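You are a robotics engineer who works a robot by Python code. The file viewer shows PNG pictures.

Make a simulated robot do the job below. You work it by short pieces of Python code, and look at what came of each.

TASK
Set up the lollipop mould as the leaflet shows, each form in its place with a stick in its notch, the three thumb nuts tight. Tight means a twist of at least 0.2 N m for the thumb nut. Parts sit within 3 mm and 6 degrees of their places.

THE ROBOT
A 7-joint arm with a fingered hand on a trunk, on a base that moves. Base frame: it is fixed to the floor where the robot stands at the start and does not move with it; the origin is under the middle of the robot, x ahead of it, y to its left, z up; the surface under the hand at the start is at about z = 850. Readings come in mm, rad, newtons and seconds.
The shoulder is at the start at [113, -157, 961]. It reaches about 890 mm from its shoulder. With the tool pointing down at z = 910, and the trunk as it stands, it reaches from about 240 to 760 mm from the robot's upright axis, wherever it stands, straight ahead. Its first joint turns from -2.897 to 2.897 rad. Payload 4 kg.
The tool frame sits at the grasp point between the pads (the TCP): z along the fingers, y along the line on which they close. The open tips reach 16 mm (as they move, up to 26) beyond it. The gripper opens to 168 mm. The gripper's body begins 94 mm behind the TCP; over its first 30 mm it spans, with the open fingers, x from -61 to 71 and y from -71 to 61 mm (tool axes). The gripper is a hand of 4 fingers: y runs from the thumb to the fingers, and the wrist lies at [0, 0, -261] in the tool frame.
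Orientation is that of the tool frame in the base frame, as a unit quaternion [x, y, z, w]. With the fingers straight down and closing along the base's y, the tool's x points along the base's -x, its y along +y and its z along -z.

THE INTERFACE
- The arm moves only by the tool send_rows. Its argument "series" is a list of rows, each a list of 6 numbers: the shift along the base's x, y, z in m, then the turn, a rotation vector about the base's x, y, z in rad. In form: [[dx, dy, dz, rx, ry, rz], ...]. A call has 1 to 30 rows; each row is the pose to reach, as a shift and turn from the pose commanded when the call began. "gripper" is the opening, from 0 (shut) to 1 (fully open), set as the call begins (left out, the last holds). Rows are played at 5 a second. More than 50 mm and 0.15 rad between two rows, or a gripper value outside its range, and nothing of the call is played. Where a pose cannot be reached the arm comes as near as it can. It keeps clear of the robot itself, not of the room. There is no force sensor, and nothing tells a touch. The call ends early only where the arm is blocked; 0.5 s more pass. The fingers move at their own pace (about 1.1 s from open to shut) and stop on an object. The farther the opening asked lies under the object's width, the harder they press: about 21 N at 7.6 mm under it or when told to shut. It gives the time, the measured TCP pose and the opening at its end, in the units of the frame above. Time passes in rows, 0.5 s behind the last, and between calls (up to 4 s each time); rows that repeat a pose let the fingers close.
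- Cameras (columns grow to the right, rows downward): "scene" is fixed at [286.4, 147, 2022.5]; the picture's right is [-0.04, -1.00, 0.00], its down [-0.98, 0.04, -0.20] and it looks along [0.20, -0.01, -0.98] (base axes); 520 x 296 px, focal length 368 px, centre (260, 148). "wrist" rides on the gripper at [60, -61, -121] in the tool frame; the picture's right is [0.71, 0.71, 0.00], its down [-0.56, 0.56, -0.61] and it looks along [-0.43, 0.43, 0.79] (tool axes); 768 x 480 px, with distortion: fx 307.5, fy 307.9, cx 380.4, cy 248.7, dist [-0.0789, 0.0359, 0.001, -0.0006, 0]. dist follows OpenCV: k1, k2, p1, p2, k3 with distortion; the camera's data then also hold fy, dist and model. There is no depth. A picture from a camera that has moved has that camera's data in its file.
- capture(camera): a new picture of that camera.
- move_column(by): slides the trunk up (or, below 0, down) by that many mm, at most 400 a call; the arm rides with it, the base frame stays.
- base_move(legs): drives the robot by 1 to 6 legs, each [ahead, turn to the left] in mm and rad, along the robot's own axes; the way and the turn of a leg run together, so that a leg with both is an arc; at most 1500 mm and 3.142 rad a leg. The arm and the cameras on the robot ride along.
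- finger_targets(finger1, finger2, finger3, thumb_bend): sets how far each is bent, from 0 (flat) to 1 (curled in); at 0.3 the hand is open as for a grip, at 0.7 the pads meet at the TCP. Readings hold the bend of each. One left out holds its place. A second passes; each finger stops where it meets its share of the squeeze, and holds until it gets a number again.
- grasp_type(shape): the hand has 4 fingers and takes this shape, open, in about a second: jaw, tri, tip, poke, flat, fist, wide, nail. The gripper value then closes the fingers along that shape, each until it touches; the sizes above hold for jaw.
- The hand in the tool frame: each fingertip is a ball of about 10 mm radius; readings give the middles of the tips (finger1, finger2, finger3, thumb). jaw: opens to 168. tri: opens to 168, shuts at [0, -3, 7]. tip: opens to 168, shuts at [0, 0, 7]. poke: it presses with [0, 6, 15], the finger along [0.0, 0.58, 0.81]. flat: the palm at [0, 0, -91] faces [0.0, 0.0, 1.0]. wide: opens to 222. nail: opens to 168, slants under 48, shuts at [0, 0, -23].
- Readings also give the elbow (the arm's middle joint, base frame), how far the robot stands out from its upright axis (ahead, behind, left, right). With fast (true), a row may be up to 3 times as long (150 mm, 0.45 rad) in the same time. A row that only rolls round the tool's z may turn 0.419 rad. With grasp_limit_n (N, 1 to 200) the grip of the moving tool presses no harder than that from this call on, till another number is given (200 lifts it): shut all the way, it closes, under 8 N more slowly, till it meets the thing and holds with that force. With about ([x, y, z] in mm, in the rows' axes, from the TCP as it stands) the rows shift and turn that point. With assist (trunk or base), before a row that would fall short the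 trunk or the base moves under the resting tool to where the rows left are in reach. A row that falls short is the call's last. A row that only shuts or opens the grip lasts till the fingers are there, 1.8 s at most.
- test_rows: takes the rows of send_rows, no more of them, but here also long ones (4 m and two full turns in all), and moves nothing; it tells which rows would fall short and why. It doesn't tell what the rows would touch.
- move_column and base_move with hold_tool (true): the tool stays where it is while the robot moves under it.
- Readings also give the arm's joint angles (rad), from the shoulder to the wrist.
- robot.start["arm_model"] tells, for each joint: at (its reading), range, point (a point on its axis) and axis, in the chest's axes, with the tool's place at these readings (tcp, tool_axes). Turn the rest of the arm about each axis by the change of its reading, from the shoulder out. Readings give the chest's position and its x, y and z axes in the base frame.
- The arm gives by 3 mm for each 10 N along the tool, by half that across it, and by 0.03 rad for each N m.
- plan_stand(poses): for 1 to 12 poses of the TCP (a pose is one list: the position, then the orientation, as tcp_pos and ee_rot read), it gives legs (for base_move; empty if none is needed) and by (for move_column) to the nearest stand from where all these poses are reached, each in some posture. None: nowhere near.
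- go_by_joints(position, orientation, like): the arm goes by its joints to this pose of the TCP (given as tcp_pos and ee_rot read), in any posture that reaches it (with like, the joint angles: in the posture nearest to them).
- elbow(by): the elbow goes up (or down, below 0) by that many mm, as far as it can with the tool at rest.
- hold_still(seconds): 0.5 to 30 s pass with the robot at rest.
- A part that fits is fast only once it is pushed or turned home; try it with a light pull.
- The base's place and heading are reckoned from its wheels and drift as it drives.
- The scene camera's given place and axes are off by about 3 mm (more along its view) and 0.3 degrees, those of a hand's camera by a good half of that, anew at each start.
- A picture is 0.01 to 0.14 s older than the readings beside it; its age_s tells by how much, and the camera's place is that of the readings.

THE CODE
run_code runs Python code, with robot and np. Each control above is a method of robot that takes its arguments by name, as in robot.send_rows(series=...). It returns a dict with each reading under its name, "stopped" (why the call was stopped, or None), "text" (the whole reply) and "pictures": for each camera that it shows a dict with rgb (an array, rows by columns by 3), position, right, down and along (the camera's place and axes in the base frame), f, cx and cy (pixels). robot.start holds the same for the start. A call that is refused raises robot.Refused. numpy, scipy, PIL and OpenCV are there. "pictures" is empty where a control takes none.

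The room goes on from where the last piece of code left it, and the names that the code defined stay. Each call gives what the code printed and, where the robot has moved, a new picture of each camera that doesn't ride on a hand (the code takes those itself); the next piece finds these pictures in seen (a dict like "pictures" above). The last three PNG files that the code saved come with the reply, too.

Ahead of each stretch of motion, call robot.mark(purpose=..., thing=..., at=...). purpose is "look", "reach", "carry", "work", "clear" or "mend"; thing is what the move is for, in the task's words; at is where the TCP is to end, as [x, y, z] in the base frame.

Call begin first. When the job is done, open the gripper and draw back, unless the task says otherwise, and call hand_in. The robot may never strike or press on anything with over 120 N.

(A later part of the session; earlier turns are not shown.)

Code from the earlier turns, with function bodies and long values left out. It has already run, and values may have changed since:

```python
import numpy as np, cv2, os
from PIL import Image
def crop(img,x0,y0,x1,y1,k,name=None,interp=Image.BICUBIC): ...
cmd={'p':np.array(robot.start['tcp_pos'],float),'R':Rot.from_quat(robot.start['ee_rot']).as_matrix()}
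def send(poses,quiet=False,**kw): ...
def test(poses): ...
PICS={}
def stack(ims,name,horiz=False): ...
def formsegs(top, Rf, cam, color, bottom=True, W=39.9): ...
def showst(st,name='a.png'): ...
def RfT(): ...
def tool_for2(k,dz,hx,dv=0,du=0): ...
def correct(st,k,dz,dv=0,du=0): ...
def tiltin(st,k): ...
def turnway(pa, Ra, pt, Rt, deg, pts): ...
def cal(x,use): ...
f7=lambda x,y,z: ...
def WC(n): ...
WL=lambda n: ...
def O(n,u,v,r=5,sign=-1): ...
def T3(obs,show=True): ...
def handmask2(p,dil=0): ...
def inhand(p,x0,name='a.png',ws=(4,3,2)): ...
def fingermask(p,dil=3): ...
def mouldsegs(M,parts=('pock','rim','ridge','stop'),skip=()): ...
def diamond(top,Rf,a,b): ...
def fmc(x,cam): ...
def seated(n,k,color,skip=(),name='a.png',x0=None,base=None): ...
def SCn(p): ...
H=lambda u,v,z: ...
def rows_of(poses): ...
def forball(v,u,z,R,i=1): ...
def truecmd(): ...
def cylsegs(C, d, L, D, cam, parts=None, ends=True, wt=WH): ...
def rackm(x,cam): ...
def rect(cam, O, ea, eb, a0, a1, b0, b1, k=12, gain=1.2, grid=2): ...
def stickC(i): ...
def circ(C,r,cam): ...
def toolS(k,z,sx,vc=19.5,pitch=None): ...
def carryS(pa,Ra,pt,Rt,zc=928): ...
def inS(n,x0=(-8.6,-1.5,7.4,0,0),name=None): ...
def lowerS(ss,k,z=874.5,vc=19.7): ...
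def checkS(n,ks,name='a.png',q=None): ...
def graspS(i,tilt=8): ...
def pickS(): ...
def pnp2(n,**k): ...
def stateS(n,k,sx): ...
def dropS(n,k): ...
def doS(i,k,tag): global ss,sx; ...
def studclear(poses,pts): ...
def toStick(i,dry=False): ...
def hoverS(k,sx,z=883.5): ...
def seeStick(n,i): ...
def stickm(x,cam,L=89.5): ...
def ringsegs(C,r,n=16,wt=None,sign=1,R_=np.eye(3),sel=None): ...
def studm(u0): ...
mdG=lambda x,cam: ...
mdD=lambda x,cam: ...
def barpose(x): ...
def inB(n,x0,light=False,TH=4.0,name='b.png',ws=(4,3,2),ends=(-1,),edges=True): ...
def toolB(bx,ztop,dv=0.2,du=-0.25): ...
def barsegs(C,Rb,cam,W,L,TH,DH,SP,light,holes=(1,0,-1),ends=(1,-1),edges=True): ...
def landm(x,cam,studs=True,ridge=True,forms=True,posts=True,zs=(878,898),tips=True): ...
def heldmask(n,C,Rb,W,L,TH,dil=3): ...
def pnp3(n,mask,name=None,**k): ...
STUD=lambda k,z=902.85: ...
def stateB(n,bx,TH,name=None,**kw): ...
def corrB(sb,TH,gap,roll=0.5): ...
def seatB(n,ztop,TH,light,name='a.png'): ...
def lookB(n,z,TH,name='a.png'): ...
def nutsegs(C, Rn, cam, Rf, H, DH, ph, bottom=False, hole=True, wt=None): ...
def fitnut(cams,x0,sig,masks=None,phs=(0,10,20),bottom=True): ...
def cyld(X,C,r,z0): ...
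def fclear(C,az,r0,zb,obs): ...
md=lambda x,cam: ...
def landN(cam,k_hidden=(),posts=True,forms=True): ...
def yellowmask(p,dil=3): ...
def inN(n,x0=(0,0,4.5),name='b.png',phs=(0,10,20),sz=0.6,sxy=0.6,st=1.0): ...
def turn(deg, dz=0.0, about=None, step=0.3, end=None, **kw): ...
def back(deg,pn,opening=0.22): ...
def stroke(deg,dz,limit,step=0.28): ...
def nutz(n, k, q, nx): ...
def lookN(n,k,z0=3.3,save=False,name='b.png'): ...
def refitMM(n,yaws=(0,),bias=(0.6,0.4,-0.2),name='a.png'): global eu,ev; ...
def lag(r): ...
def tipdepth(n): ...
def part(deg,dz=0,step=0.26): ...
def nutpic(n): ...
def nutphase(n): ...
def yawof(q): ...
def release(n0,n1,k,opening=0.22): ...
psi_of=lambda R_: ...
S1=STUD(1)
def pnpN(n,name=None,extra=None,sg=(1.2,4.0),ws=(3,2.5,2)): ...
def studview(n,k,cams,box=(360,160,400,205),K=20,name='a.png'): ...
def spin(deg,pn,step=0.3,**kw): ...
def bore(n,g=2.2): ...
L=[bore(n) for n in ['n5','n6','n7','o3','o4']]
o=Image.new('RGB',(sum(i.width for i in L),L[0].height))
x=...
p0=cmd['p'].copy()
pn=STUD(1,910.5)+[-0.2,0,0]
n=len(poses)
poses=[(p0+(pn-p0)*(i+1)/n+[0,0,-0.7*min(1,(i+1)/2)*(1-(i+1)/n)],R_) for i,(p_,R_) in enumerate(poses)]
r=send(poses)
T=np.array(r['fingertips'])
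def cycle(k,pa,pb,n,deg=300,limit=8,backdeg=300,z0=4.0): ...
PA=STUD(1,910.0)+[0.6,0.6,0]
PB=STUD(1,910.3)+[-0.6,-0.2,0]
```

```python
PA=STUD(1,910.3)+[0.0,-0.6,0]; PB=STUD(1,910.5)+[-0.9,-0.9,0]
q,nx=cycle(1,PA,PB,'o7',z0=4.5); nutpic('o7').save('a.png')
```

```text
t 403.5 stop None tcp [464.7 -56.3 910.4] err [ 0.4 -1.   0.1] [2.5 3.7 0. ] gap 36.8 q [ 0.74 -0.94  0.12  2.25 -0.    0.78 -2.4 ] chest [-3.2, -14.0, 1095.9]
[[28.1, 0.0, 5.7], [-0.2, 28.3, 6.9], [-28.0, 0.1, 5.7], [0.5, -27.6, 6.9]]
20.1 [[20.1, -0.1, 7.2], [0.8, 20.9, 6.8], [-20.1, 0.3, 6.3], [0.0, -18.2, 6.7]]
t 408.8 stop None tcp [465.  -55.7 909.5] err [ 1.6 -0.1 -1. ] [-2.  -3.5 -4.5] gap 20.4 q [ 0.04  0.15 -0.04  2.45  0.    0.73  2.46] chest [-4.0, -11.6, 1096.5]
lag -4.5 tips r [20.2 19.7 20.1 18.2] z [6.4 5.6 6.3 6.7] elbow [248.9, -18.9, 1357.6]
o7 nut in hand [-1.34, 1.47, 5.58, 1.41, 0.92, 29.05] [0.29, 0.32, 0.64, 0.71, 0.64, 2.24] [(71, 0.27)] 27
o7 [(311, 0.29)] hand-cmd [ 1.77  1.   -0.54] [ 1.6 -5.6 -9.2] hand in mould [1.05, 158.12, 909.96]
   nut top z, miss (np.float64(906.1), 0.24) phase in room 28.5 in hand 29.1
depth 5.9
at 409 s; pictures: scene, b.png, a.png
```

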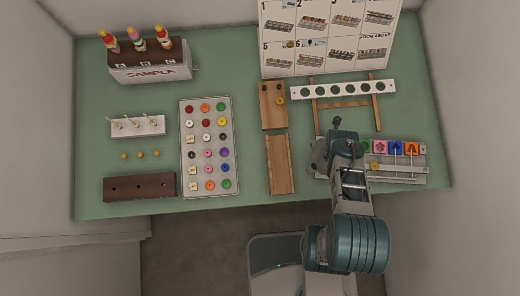

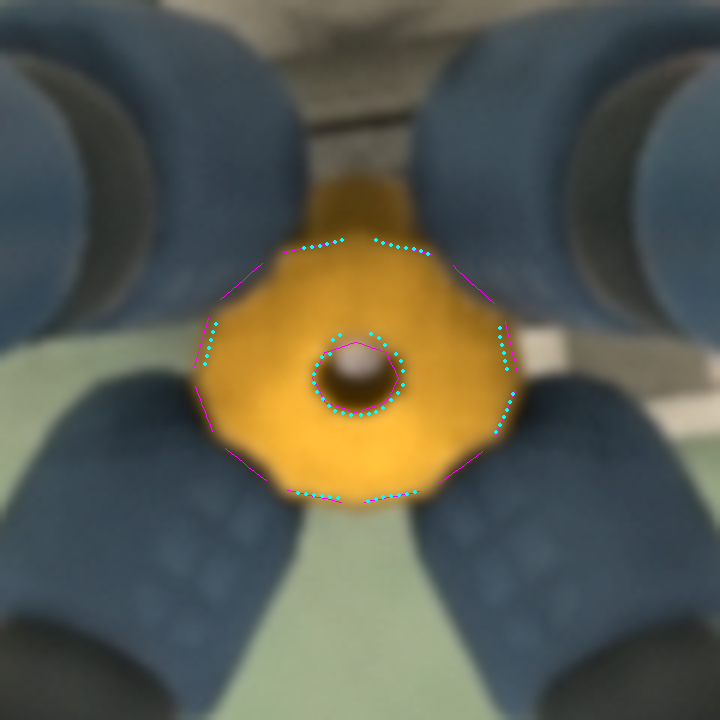

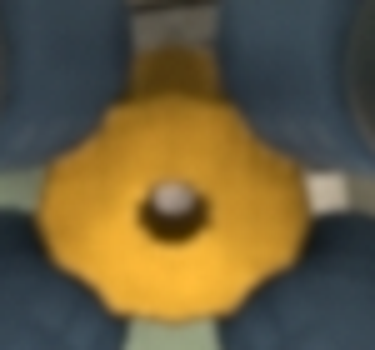

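```python
PA=STUD(1,910.3)+[-0.2,-0.4,0]; PB=STUD(1,910.5)+[-1.2,-0.9,0]
q,nx=cycle(1,PA,PB,'o8',z0=5.2); nutpic('o8').save('a.png')
```

```text
t 413.3 stop None tcp [463.7 -55.5 910.5] err [-0.4 -0.4  0.2] [-2.   3.5  7.2] gap 37.6 q [ 0.74 -0.94  0.12  2.26 -0.    0.77 -2.4 ] chest [-4.1, -12.3, 1096.4]
[[28.2, 0.0, 7.5], [0.1, 27.8, 7.4], [-28.3, -0.3, 6.8], [0.1, -28.2, 6.6]]
25.1 [[20.5, 0.5, 7.2], [0.1, 21.1, 5.8], [-21.3, 0.1, 6.7], [0.7, -21.2, 6.1]]
t 418.6 stop None tcp [464.5 -56.1 908.6] err [ 1.4 -0.5 -1.9] [ 3.5 -2.  -7.2] gap 25.1 q [ 0.07  0.11 -0.04  2.45 -0.    0.73  2.47] chest [-3.7, -12.1, 1096.5]
lag -7.2 tips r [21.1 20.  19.5 21.2] z [5.7 5.8 6.3 6.1] elbow [248.8, -25.5, 1361.7]
o8 nut in hand [-0.73, 0.6, 6.33, -0.02, 0.27, 11.11] [0.33, 0.32, 0.71, 0.66, 0.68, 1.48] [(79, 0.46)] 24
o8 [(304, 0.29)] hand-cmd [ 1.18  0.87 -0.58] [ 6.9 -4.7 -8.7] hand in mould [0.18, 157.88, 909.92]
   nut top z, miss (np.float64(905.01), 0.09) phase in room 10.6 in hand 11.1
depth 4.2
at 419 s; pictures: scene, b.png, a.png
```

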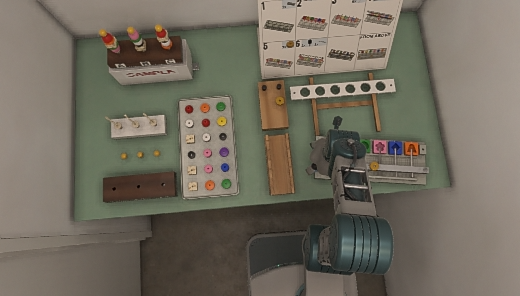

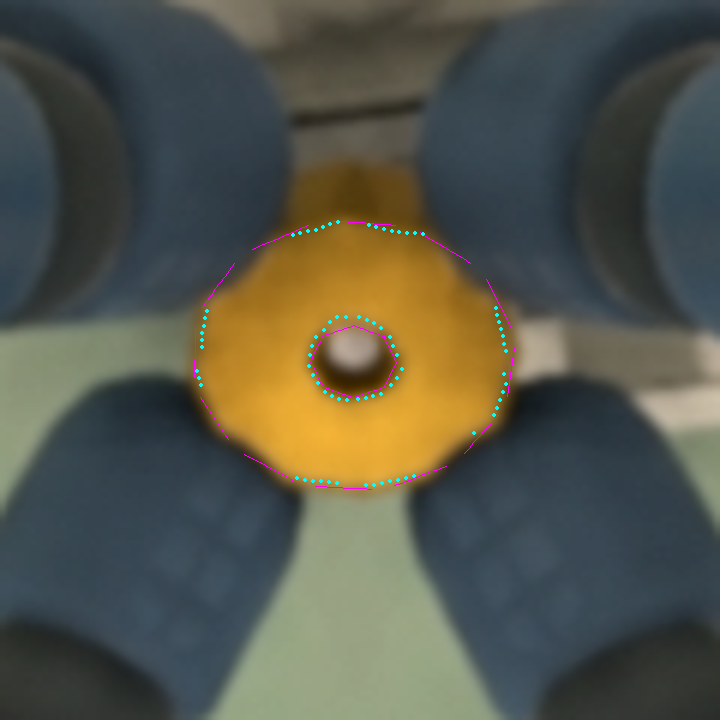

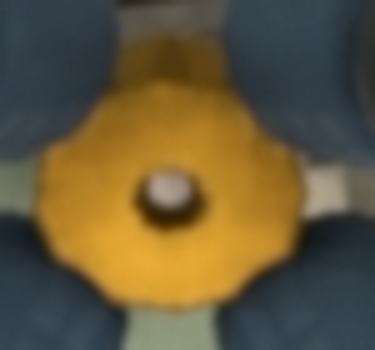

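```python
PA=STUD(1,910.2)+[-0.3,-0.4,0]; PB=STUD(1,910.4)+[-1.2,-0.9,0]
back(300,PA); stroke(0,0,17); q,nx=lookN('o9',1,z0=6); print('depth',tipdepth('o9'))
r=spin(-90,PA+(PB-PA)*0.3,step=0.26); q,nx=lookN('o10',1,z0=6); print('depth',tipdepth('o10'))
stack([nutpic('o9'),nutpic('o10')]).save('a.png')
```

```text
t 423.2 stop None tcp [462.7 -56.5 910.5] err [-1.3 -1.4  0.3] [-0.3  4.5  7.2] gap 37.4 q [ 0.75 -0.96  0.12  2.25  0.    0.78 -2.39] chest [-4.1, -12.2, 1096.3]
[[28.1, 0.0, 7.5], [-0.5, 27.2, 6.1], [-28.5, 0.2, 7.2], [0.2, -28.7, 5.8]]
21.7 [[18.6, 0.1, 7.3], [0.1, 19.2, 6.2], [-18.8, -0.1, 6.4], [-0.4, -19.5, 6.5]]
o9 nut in hand [-0.64, 0.51, 6.26, -0.01, -0.55, 5.62] [0.29, 0.31, 0.64, 0.78, 0.76, 2.54] [(54, 0.13)] 35
o9 [(256, 0.25)] hand-cmd [-0.91 -0.61  1.16] [ -2.6 -11.6   3.8] hand in mould [-0.88, 156.78, 911.36]
   nut top z, miss (np.float64(905.25), 1.27) phase in room 5.8 in hand 5.6
depth 4.6
t 426.5 stop None tcp [463.9 -55.9 910.7] err [ 0.2 -0.6  0.4] [ 0.9 -4.4 -2.2] gap 21.5 q [ 0.61 -0.78  0.06  2.33  0.    0.75 -0.86] chest [-4.0, -14.1, 1096.2]
lag -2.2 tips r [18.6 19.2 18.8 19.5] z [7.3 6.2 6.4 6.5] elbow [247.2, -93.8, 1358.1]
o10 nut in hand [-0.09, -0.05, 5.1, 0.01, -0.52, 3.2] [0.29, 0.3, 0.64, 0.8, 0.72, 2.49] [(56, 0.1)] 40
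o10 [(347, 0.19)] hand-cmd [ 0.56  0.41 -1.48] [ -3.3 -12.8  -0.6] hand in mould [0.21, 157.78, 908.78]
   nut top z, miss (np.float64(903.75), 0.26) phase in room 3.2 in hand 3.2
depth 3.9
Traceback (most recent call last):
  File "code219", line 4, in <module>
    stack([nutpic('o9'),nutpic('o10')]).save('a.png')
    ~~~~~^^^^^^^^^^^^^^^^^^^^^^^^^^^^^^
TypeError: stack() missing 1 required positional argument: 'name'
at 426 s; pictures: scene, b.png
```

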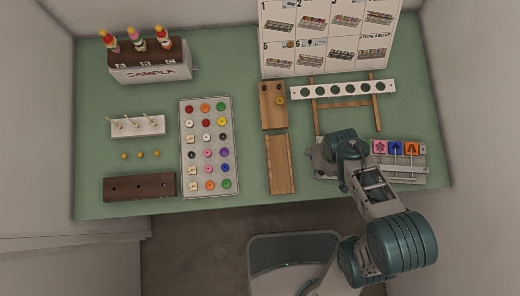

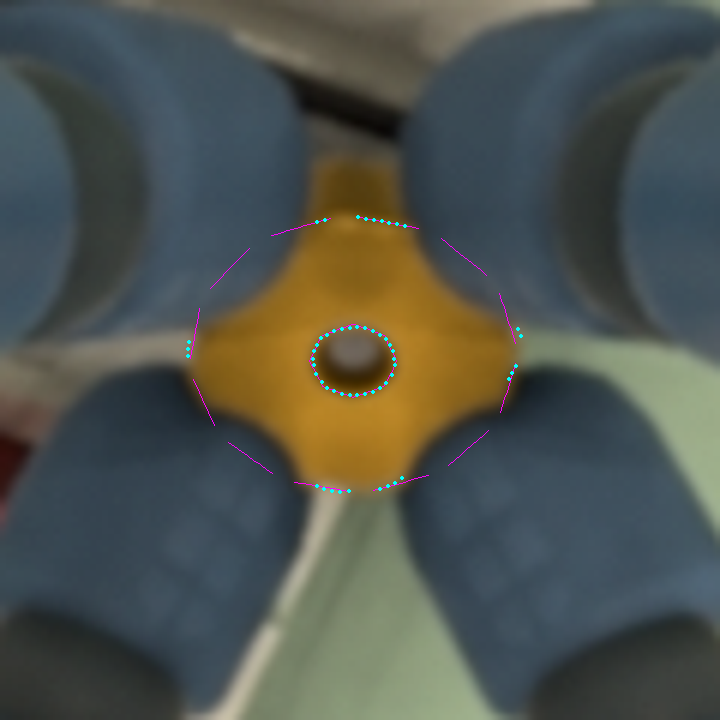

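```python
def hs(L,name='a.png'):
    o=Image.new('RGB',(sum(i.width for i in L),max(i.height for i in L))); x=0
    for i in L: o.paste(i,(x,0)); x+=i.width
    o.save(name)
r=spin(-60,PA+(PB-PA)*0.5+[0,0,0.2],step=0.26); q,nx=lookN('o11',1,z0=5.6); print('depth',tipdepth('o11'))
hs([nutpic(n) for n in('o9','o10','o11','n36')])
```

```text
t 427.8 stop None tcp [464.  -56.1 910.8] err [ 0.5 -0.7  0.3] [ 4.2 -4.2 -2.8] gap 21.5 q [ 0.47 -0.56  0.01  2.39 -0.    0.74  0.11] chest [-4.0, -12.2, 1096.9]
lag -2.8 tips r [18.6 19.2 18.8 19.5] z [7.3 6.2 6.4 6.5] elbow [241.9, -79.8, 1360.2]
o11 nut in hand [0.02, 0.09, 5.36, -0.22, -0.39, 4.23] [0.29, 0.29, 0.62, 0.8, 0.75, 2.63] [(54, 0.15)] 36
o11 [(57, 0.18)] hand-cmd [-0.88  1.23  1.32] [ 6.1 -7.7  0.5] hand in mould [-1.49, 158.31, 911.82]
   nut top z, miss (np.float64(904.16), 0.6) phase in room 4.3 in hand 4.2
depth 3.8
at 428 s; pictures: scene, b.png, a.png
```

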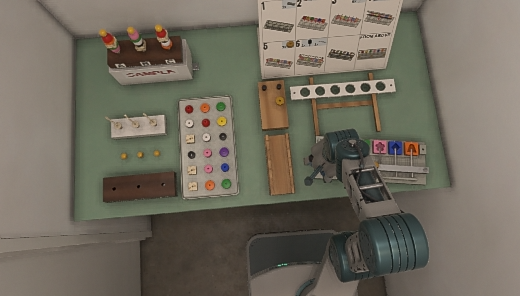

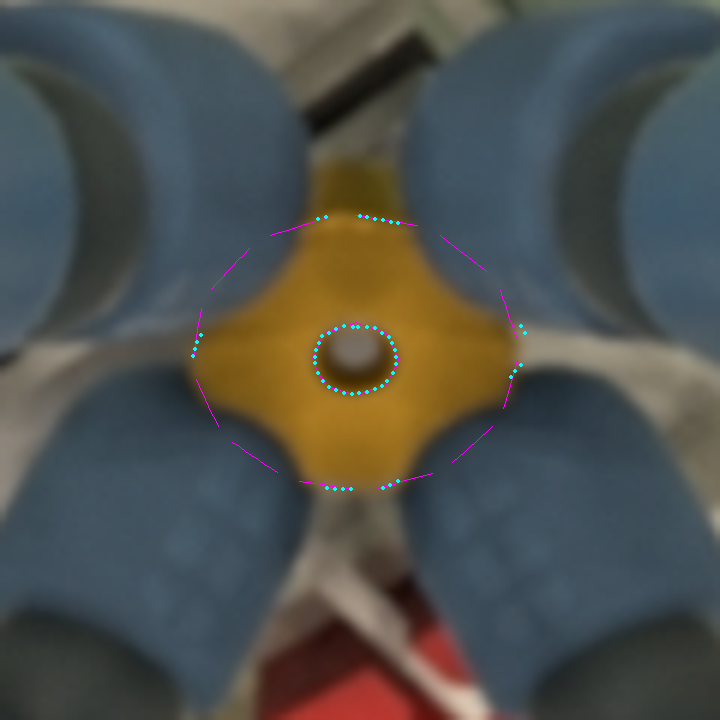

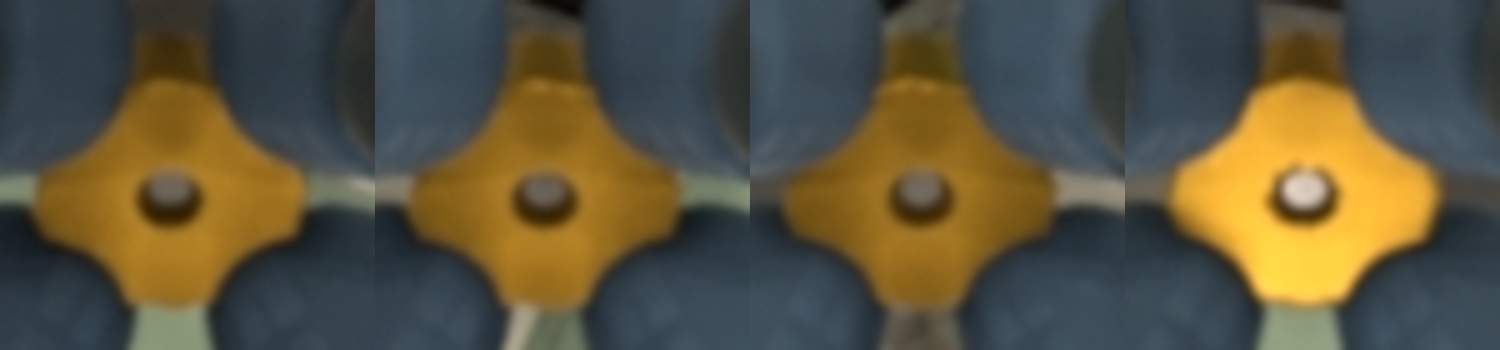

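```python
r=spin(-60,PA+(PB-PA)*0.7+[0,0,0.2],step=0.26); q,nx=lookN('o12',1,z0=5.6); print('depth',tipdepth('o12'))
hs([nutpic(n) for n in('o10','o11','o12','n36')])
```

```text
t 429.1 stop None tcp [464.1 -56.2 910.6] err [ 0.8 -0.7  0.1] [ 0.5 -1.9 -3.6] gap 21.5 q [ 0.3  -0.3  -0.03  2.44  0.    0.73  1.06] chest [-4.1, -12.5, 1097.0]
lag -3.6 tips r [18.6 19.2 18.8 19.5] z [7.3 6.2 6.4 6.5] elbow [245.0, -59.9, 1357.7]
o12 nut in hand [-0.15, 0.22, 5.74, -0.08, -0.1, 4.53] [0.3, 0.29, 0.62, 0.8, 0.75, 2.7] [(52, 0.14)] 33
o12 [(57, 0.21)] hand-cmd [-0.38  0.47 -2.21] [ 4.2 -4.8  1.4] hand in mould [-1.07, 157.49, 908.33]
   nut top z, miss (np.float64(903.89), 1.12) phase in room 4.6 in hand 4.5
depth 3.5
at 429 s; pictures: scene, b.png, a.png
```

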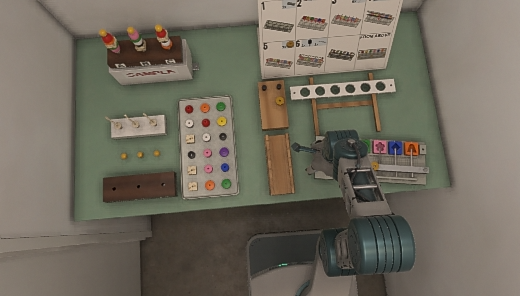

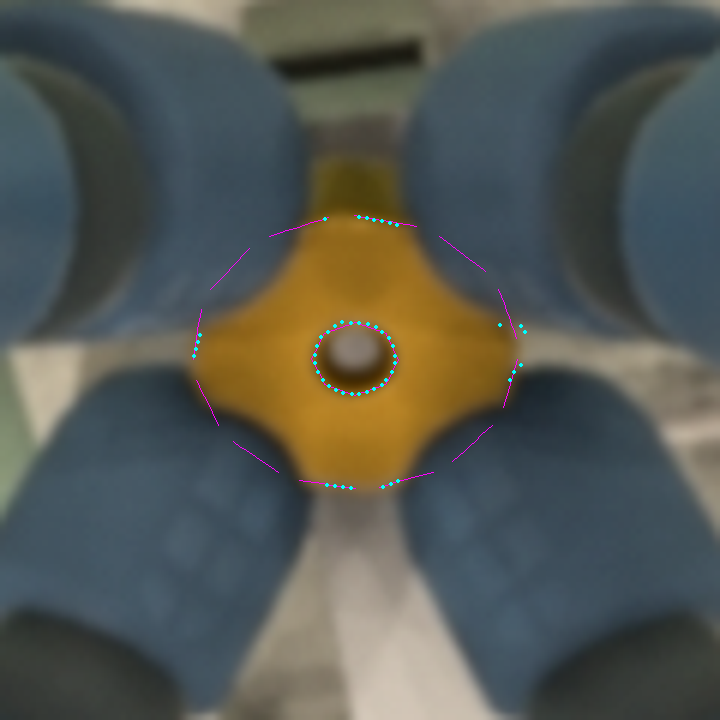

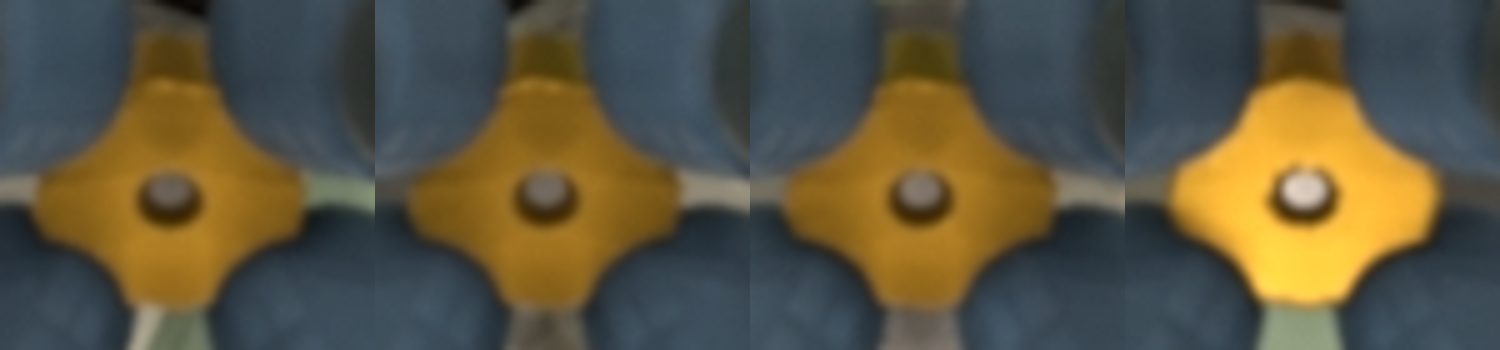

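```python
r=spin(-45,PA+(PB-PA)*0.85+[0,0,0.2],step=0.22); q,nx=lookN('o13',1,z0=5.6); print('depth',tipdepth('o13'))
hs([nutpic(n) for n in('o11','o12','o13','n36')])
```

```text
t 430.3 stop None tcp [464.  -56.4 910.5] err [ 0.8 -0.9 -0.1] [ 1.7 -2.2 -3. ] gap 21.5 q [ 0.2  -0.12 -0.04  2.45 -0.    0.73  1.78] chest [-3.0, -13.0, 1095.6]
lag -3.0 tips r [18.6 19.2 18.8 19.5] z [7.3 6.2 6.4 6.5] elbow [240.8, -40.6, 1357.0]
o13 nut in hand [0.06, -0.21, 5.37, 0.66, 0.32, 18.6] [0.29, 0.3, 0.63, 0.77, 0.81, 3.14] [(53, 0.26)] 24
o13 [(224, 0.17)] hand-cmd [ 1.43  0.58 -0.6 ] [ 0.1 -3.3 -8.2] hand in mould [0.59, 157.72, 909.97]
   nut top z, miss (np.float64(903.99), 0.29) phase in room 3.1 in hand 18.6
depth 3.6
at 431 s; pictures: scene, b.png, a.png
```

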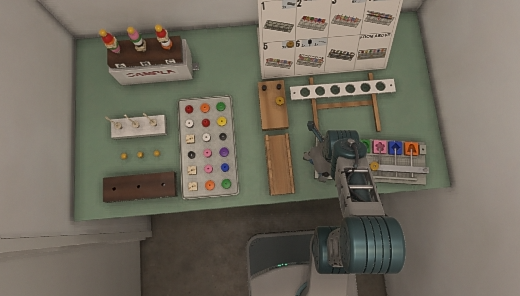

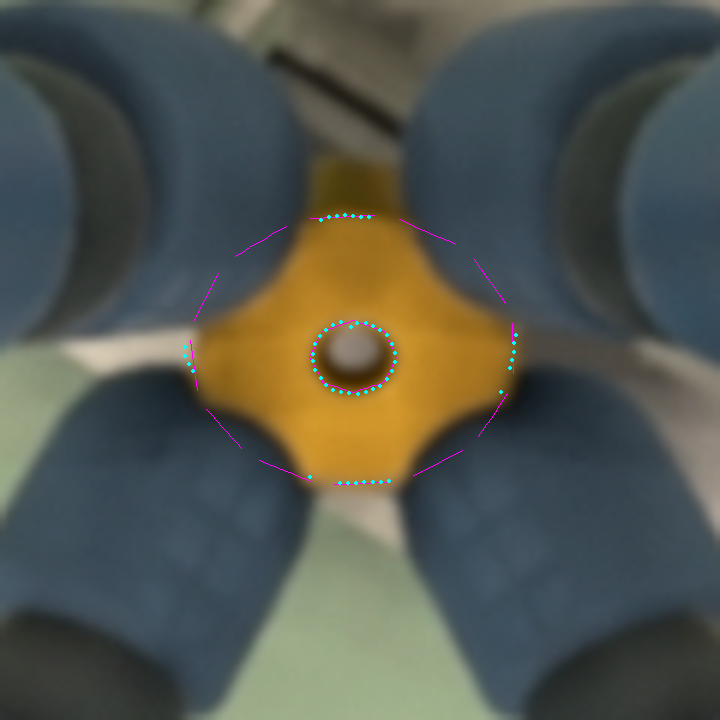

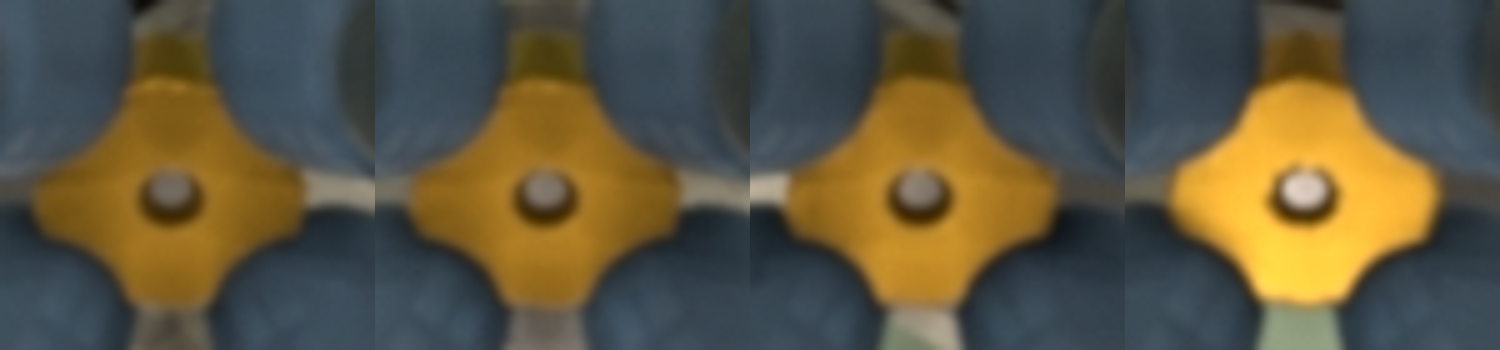

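```python
r=spin(-30,PA+(PB-PA)*0.95+[0,0,0.2],step=0.2); q,nx=lookN('o14',1,z0=5.6); print('depth',tipdepth('o14'))
hs([nutpic(n) for n in('o12','o13','o14','n36')])
```

```text
t 436.4 stop None tcp [463.2 -57.1 908.9] err [ 0.1 -1.5 -1.7] [ 2.6  1.1 -6.8] gap 21.7 q [ 0.11  0.03 -0.04  2.45 -0.    0.74  2.24] chest [-2.9, -12.9, 1095.7]
lag -6.8 tips r [18.6 19.2 18.8 19.5] z [7.3 6.2 6.4 6.5] elbow [246.4, -31.2, 1357.9]
o14 nut in hand [-0.26, -0.11, 5.72, 0.02, -0.31, 16.77] [0.37, 0.37, 0.79, 0.78, 0.88, 1.62] [(55, 0.71)] 10
o14 [(381, 0.23)] hand-cmd [ 1.69  0.5  -0.39] [  4.7  -0.9 -12.2] hand in mould [0.77, 157.61, 910.2]
   nut top z, miss (np.float64(903.82), 0.08) phase in room 1.1 in hand 16.8
depth 3.4
at 437 s; pictures: scene, b.png, a.png
```

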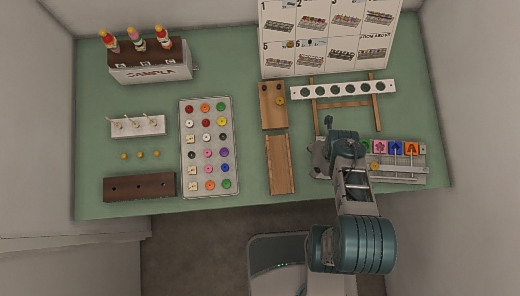

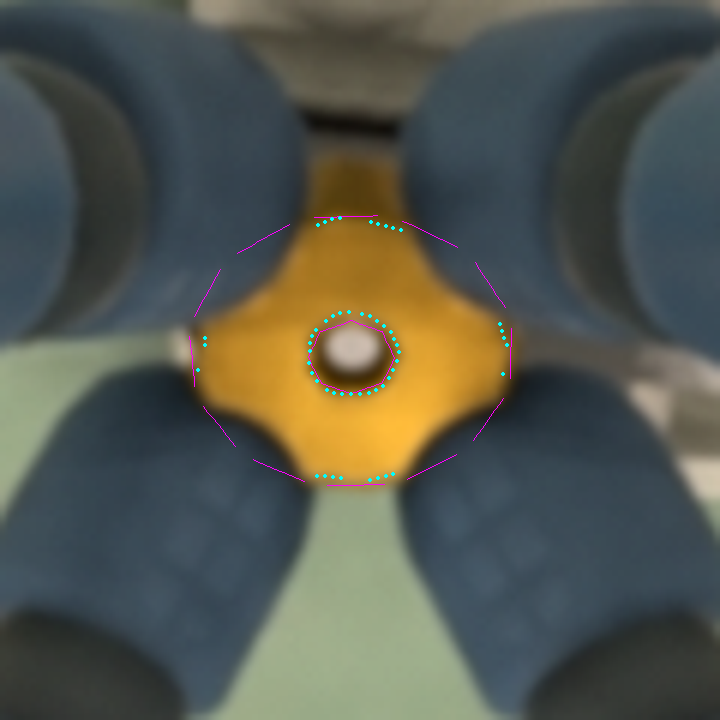

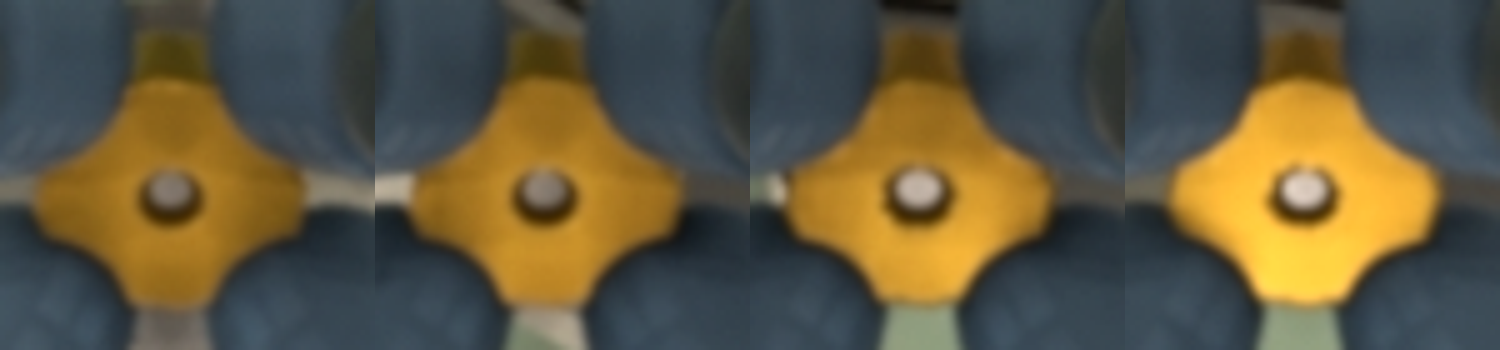

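```python
r=spin(-25,PB+[-0.3,0,0.3],step=0.2); q,nx=lookN('o15',1,z0=5.6); print('depth',tipdepth('o15'))
hs([nutpic(n) for n in('o12','o13','o14','o15')])
```

```text
t 440.4 stop None tcp [463.  -57.2 908.8] err [ 0.2 -1.6 -1.9] [ 0.   0.  -3.7] gap 21.7 q [ 0.03  0.16 -0.04  2.44 -0.    0.74  2.62] chest [-3.0, -12.9, 1095.6]
lag -3.7 tips r [18.6 19.2 18.8 19.5] z [7.3 6.2 6.4 6.5] elbow [248.8, -17.5, 1360.9]
o15 nut in hand [0.11, -0.52, 5.54, -0.45, -0.59, 6.92] [0.37, 0.36, 0.79, 0.86, 0.81, 1.49] [(53, 0.55)] 12
o15 [(280, 0.21)] hand-cmd [ 1.84  0.31 -0.76] [ 5.1  5.  -4. ] hand in mould [0.6, 157.37, 909.94]
   nut top z, miss (np.float64(902.93), 0.08) phase in room 26.7 in hand 6.9
depth 3.4
at 440 s; pictures: scene, b.png, a.png
```

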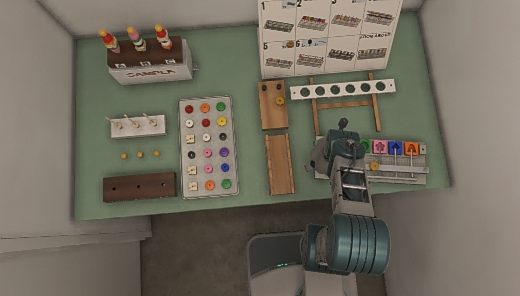

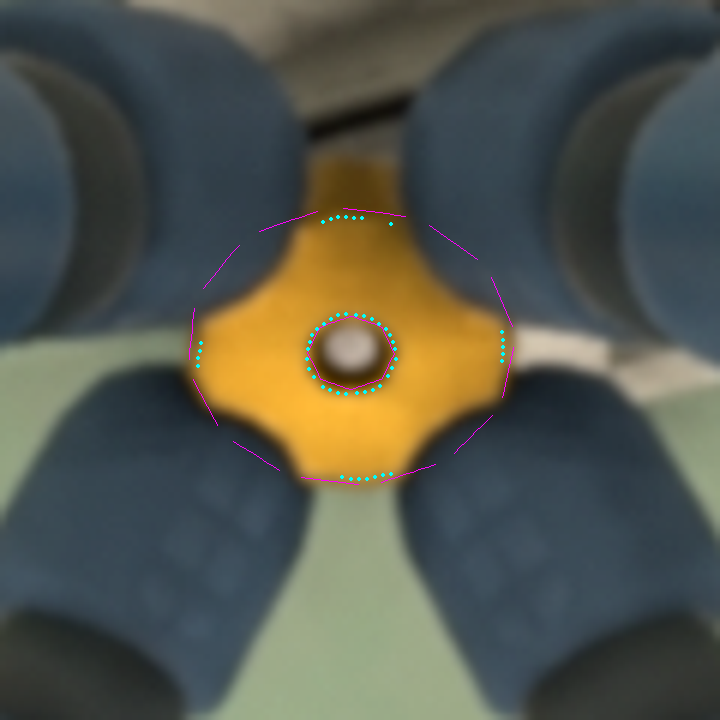

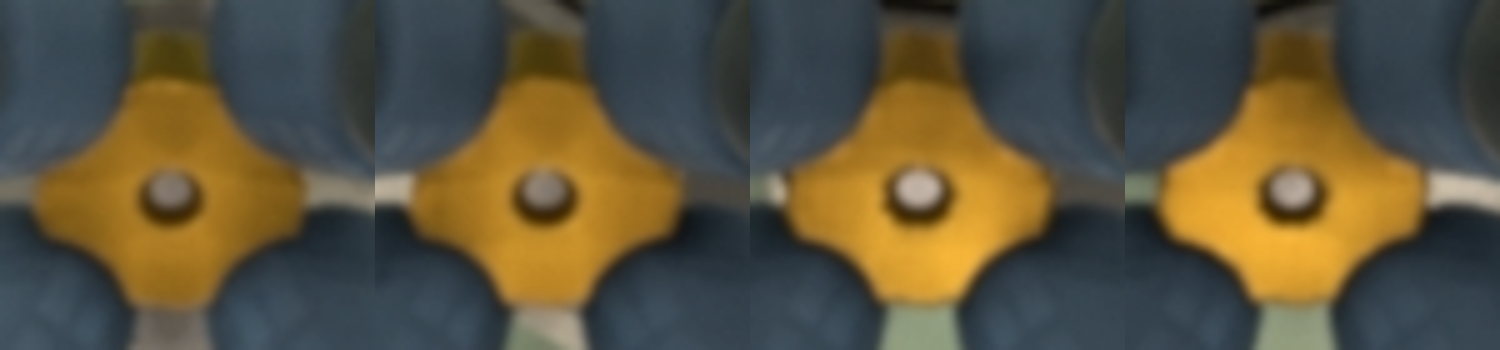

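```python
q,nx=release('o15','o16',1)
hs([nutpic(n) for n in('o14','o15','o16')])
```

```text
o15 [(280, 0.21)] hand-cmd [ 1.84  0.31 -0.76] [ 5.1  5.  -4. ] hand in mould [0.6, 157.37, 909.94]
o16 nut in hand [-0.75, -0.31, 8.73, 0.48, 0.1, 11.61] [0.29, 0.28, 0.63, 0.54, 0.55, 1.32] [(111, 0.38)] 41
o16 [(264, 0.25)] hand-cmd [0.66 0.3  0.02] [ 4.7 11.5 -1.7] hand in mould [-0.57, 157.23, 910.72]
   nut top z, miss (np.float64(903.39), 0.17) phase in room 1.5 in hand 11.6
spring-back mrad -2.3 -> N m -0.08 reading lag 1.9 depth 3.6
at 442 s; pictures: scene, b.png, a.png
```

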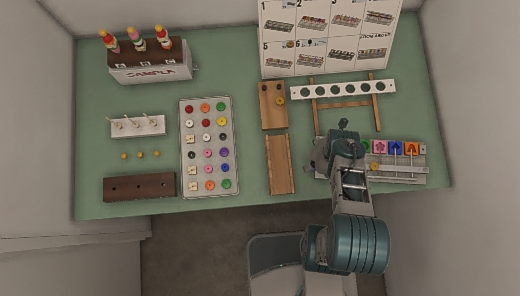

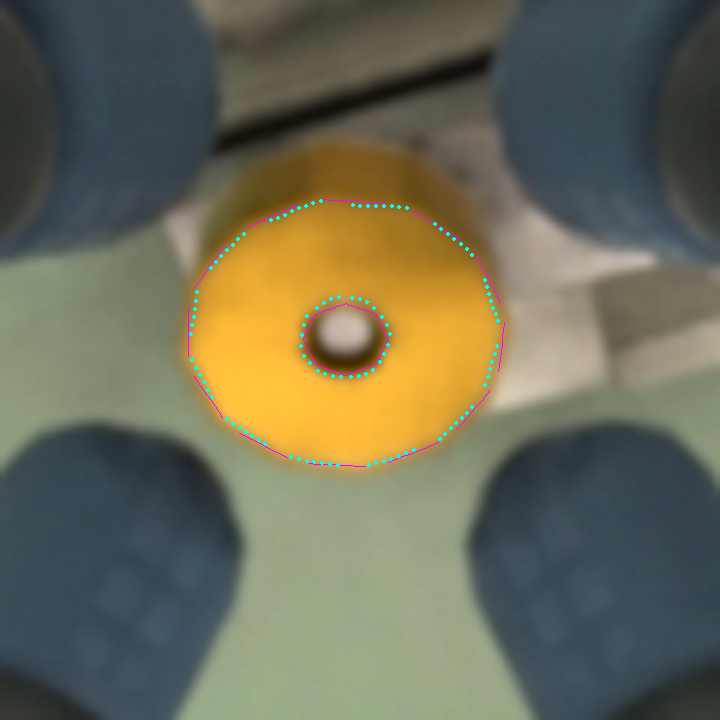

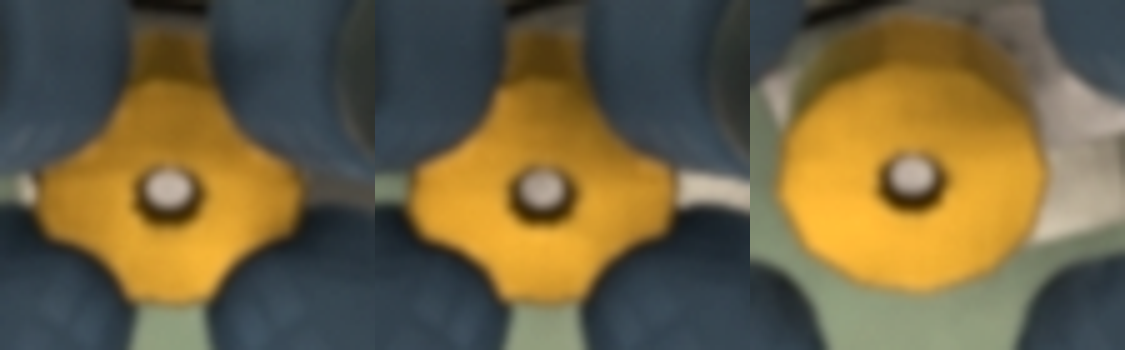

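```python
PT=STUD(1,909.9)+[-1.2,-0.6,0]
back(41.5,PT); stroke(0,0,21); q,nx=lookN('o17',1,z0=6)
r=spin(-22,PT,step=0.12); q,nx=lookN('o18',1,z0=6)
hs([nutpic(n) for n in('o16','o17','o18')])
```

```text
t 443.1 stop None tcp [463.  -57.1 910.1] err [-0.1 -1.8  0.2] [-5.3  3.4  4.6] gap 37.5 q [ 0.16 -0.06 -0.04  2.45  0.    0.74  1.98] chest [-3.2, -13.0, 1095.8]
[[28.1, -0.5, 6.5], [-0.7, 28.4, 7.4], [-27.8, 0.1, 7.2], [0.0, -28.3, 6.1]]
20.5 [[20.5, 0.4, 5.5], [-0.2, 18.9, 6.9], [-17.0, 0.2, 5.7], [-0.3, -20.0, 7.7]]
o17 nut in hand [0.36, -0.05, 7.12, 0.24, 0.05, 28.97] [0.32, 0.33, 0.71, 0.73, 0.8, 1.78] [(62, 0.34)] 25
o17 [(316, 0.26)] hand-cmd [0.61 0.46 0.48] [-0.6  3.1 -4.6] hand in mould [-0.37, 157.72, 910.38]
   nut top z, miss (np.float64(903.78), 0.18) phase in room 0.2 in hand 29.0
t 445.5 stop None tcp [462.4 -56.7 910.5] err [-0.7 -1.4  0.6] [-2.8  3.5  7.8] gap 20.9 q [ 0.09  0.05 -0.04  2.45  0.    0.74  2.32] chest [-3.4, -12.9, 1095.9]
lag 7.8 tips r [20.5 18.1 17.  18.6] z [5.5 8.3 5.7 5.9] elbow [246.1, -27.9, 1359.8]
o18 nut in hand [0.45, 0.14, 6.33, -0.26, -0.21, 33.19] [0.36, 0.36, 0.77, 0.77, 0.91, 1.76] [(52, 0.61)] 13
o18 [(369, 0.25)] hand-cmd [ 1.06  0.83 -0.05] [3.2 5.  1.1] hand in mould [0.03, 158.13, 909.85]
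   nut top z, miss (np.float64(903.48), 0.19) phase in room 12.8 in hand 3.2
at 445 s; pictures: scene, b.png, a.png
```

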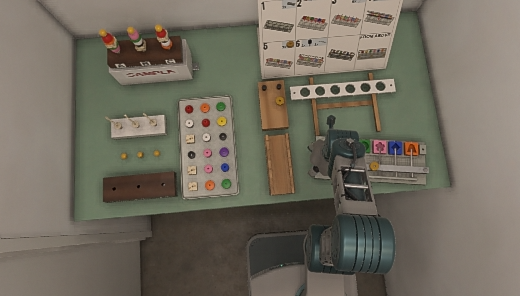

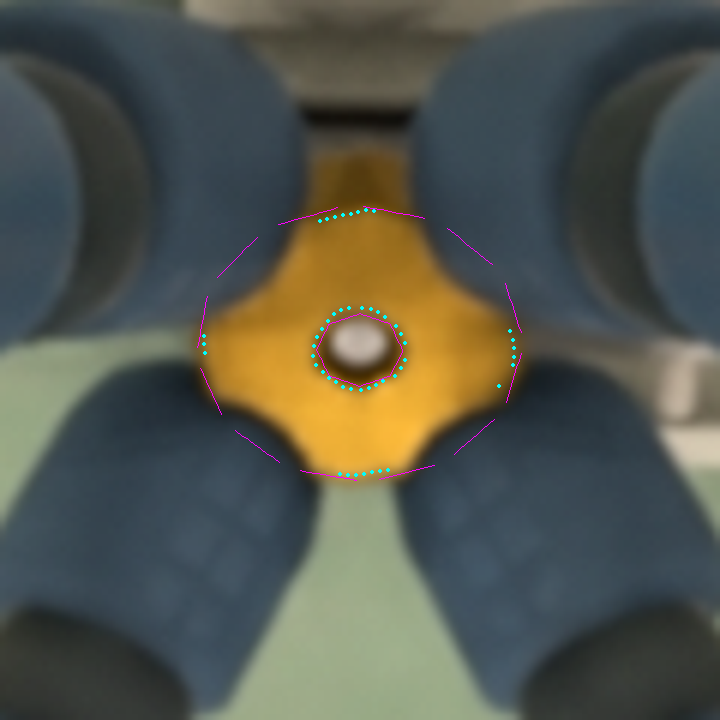

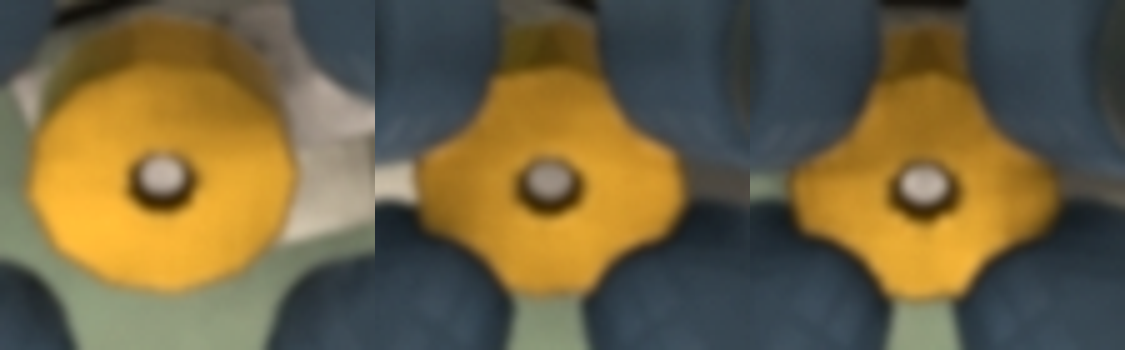

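```python
r=spin(-12,PT,step=0.1); q,nx=lookN('o19',1,z0=6.3)
hs([nutpic(n) for n in('o17','o18','o19')])
```

```text
t 446.3 stop None tcp [462.5 -56.5 910.6] err [-0.6 -1.2  0.7] [-0.7  2.7  8.6] gap 20.6 q [ 0.05  0.12 -0.04  2.45  0.    0.74  2.5 ] chest [-3.2, -12.9, 1095.8]
lag 8.6 tips r [20.5 18.1 17.  18.6] z [5.5 8.3 5.7 5.9] elbow [248.0, -20.2, 1359.5]
o19 nut in hand [0.25, -0.02, 6.36, 0.02, 0.88, -9.51] [0.33, 0.34, 0.73, 0.94, 0.75, 2.21] [(52, 0.51)] 17
o19 [(290, 0.28)] hand-cmd [ 1.04  1.   -0.18] [1.1 3.2 6.2] hand in mould [-0.0, 158.3, 909.72]
   nut top z, miss (np.float64(903.51), 0.17) phase in room 18.3 in hand 20.5
at 446 s; pictures: scene, b.png, a.png
```

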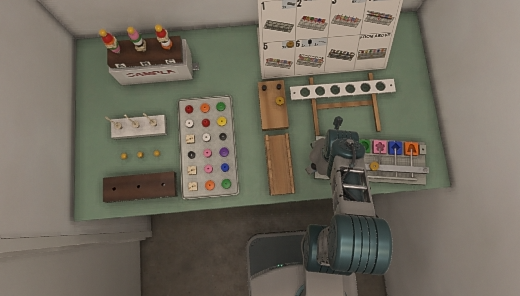

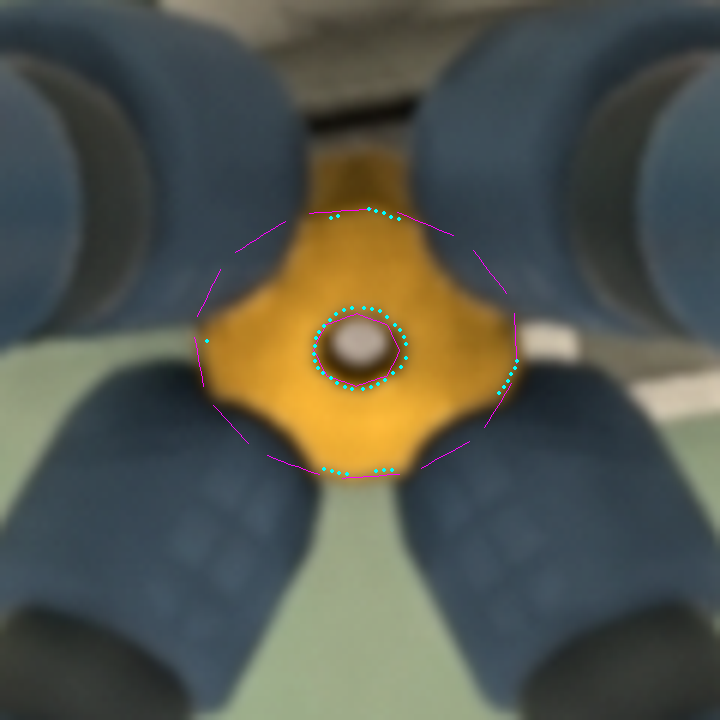

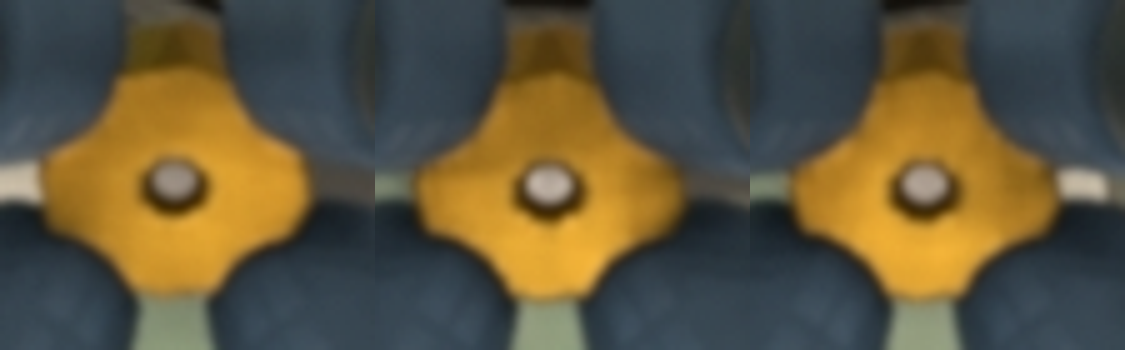

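```python
def near(n):
    a=PICS[n]['rgb'][186:246,350:412].astype(float); y=a[...,0]-a[...,2]; y=np.clip(y/np.percentile(y,99),0,1)**0.7
    return Image.fromarray((y*255).astype(np.uint8)).resize((62*8,60*8),Image.BICUBIC).convert('RGB')
A=[near(n) for n in('o12','o13','o14')]; B=[near(n) for n in('o17','o18','o19')]
o=Image.new('RGB',(62*24,960))
for j,L in enumerate((A,B)):
    for i,im in enumerate(L): o.paste(im,(i*496,j*480))
o.save('a.png')
```

```text
at 446 s; pictures: a.png
```

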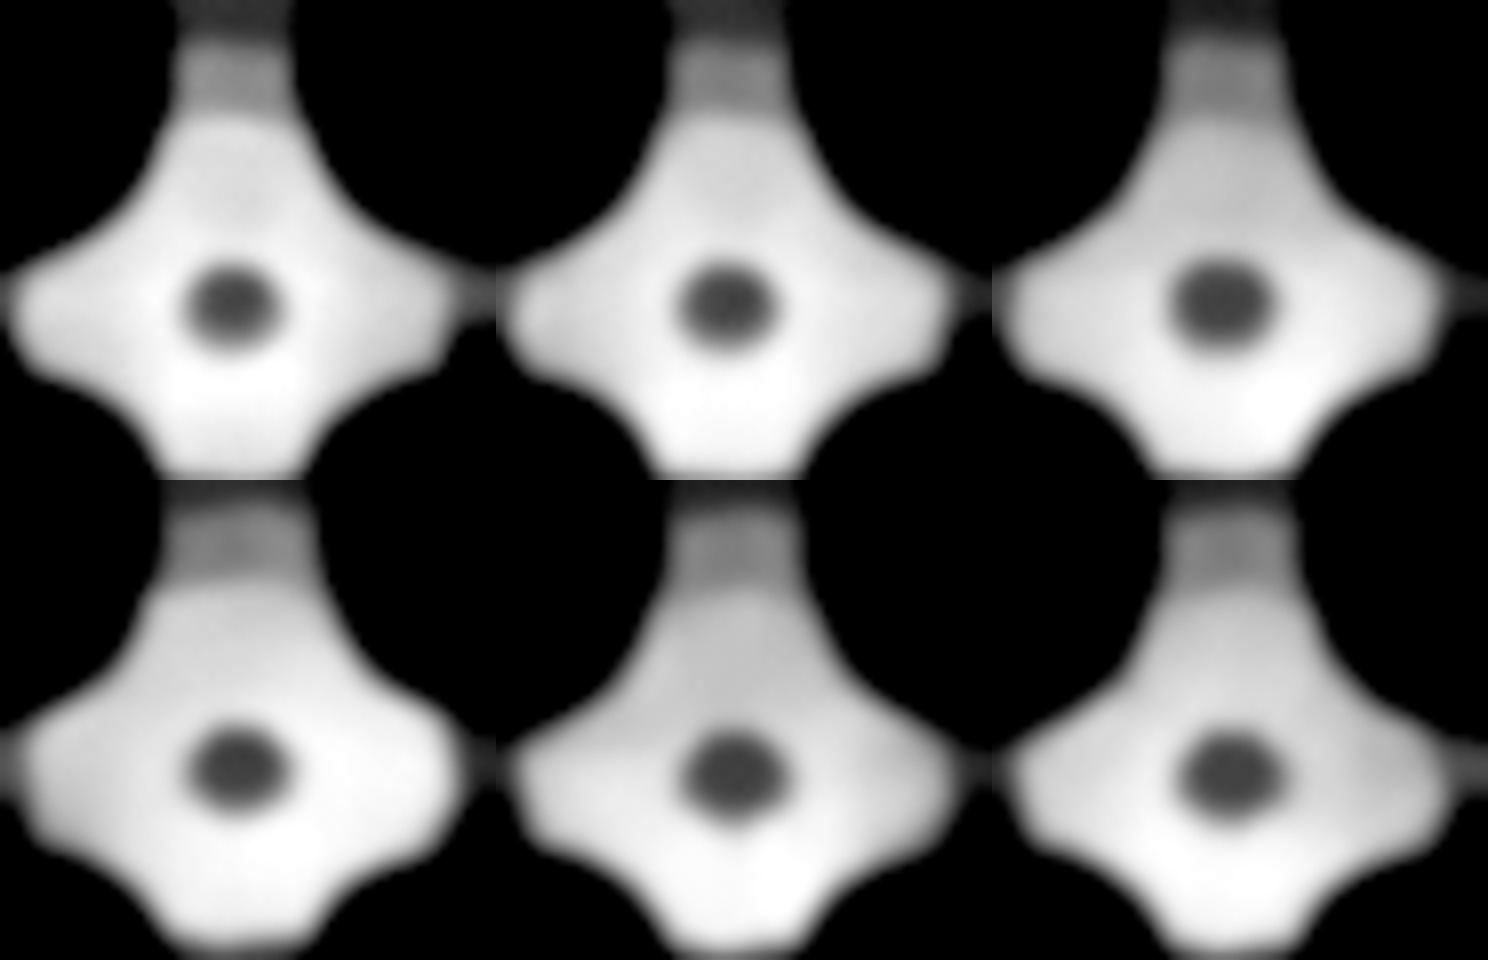

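```python
q,nx=release('o19','o20',1)
hs([nutpic(n) for n in('o16','o19','o20')])
```

```text
o19 [(290, 0.28)] hand-cmd [ 1.04  1.   -0.18] [1.1 3.2 6.2] hand in mould [-0.0, 158.3, 909.72]
o20 nut in hand [-0.43, 0.94, 8.9, 0.78, 0.16, 29.77] [0.28, 0.27, 0.61, 0.52, 0.55, 1.32] [(112, 0.29)] 43
o20 [(298, 0.3)] hand-cmd [1.14 0.88 0.83] [0.9 4.  1.8] hand in mould [0.11, 158.19, 910.73]
   nut top z, miss (np.float64(903.59), 0.12) phase in room 27.4 in hand 29.8
spring-back mrad 4.3 -> N m 0.14 reading lag 4.2 depth 3.6
at 447 s; pictures: scene, b.png, a.png
```

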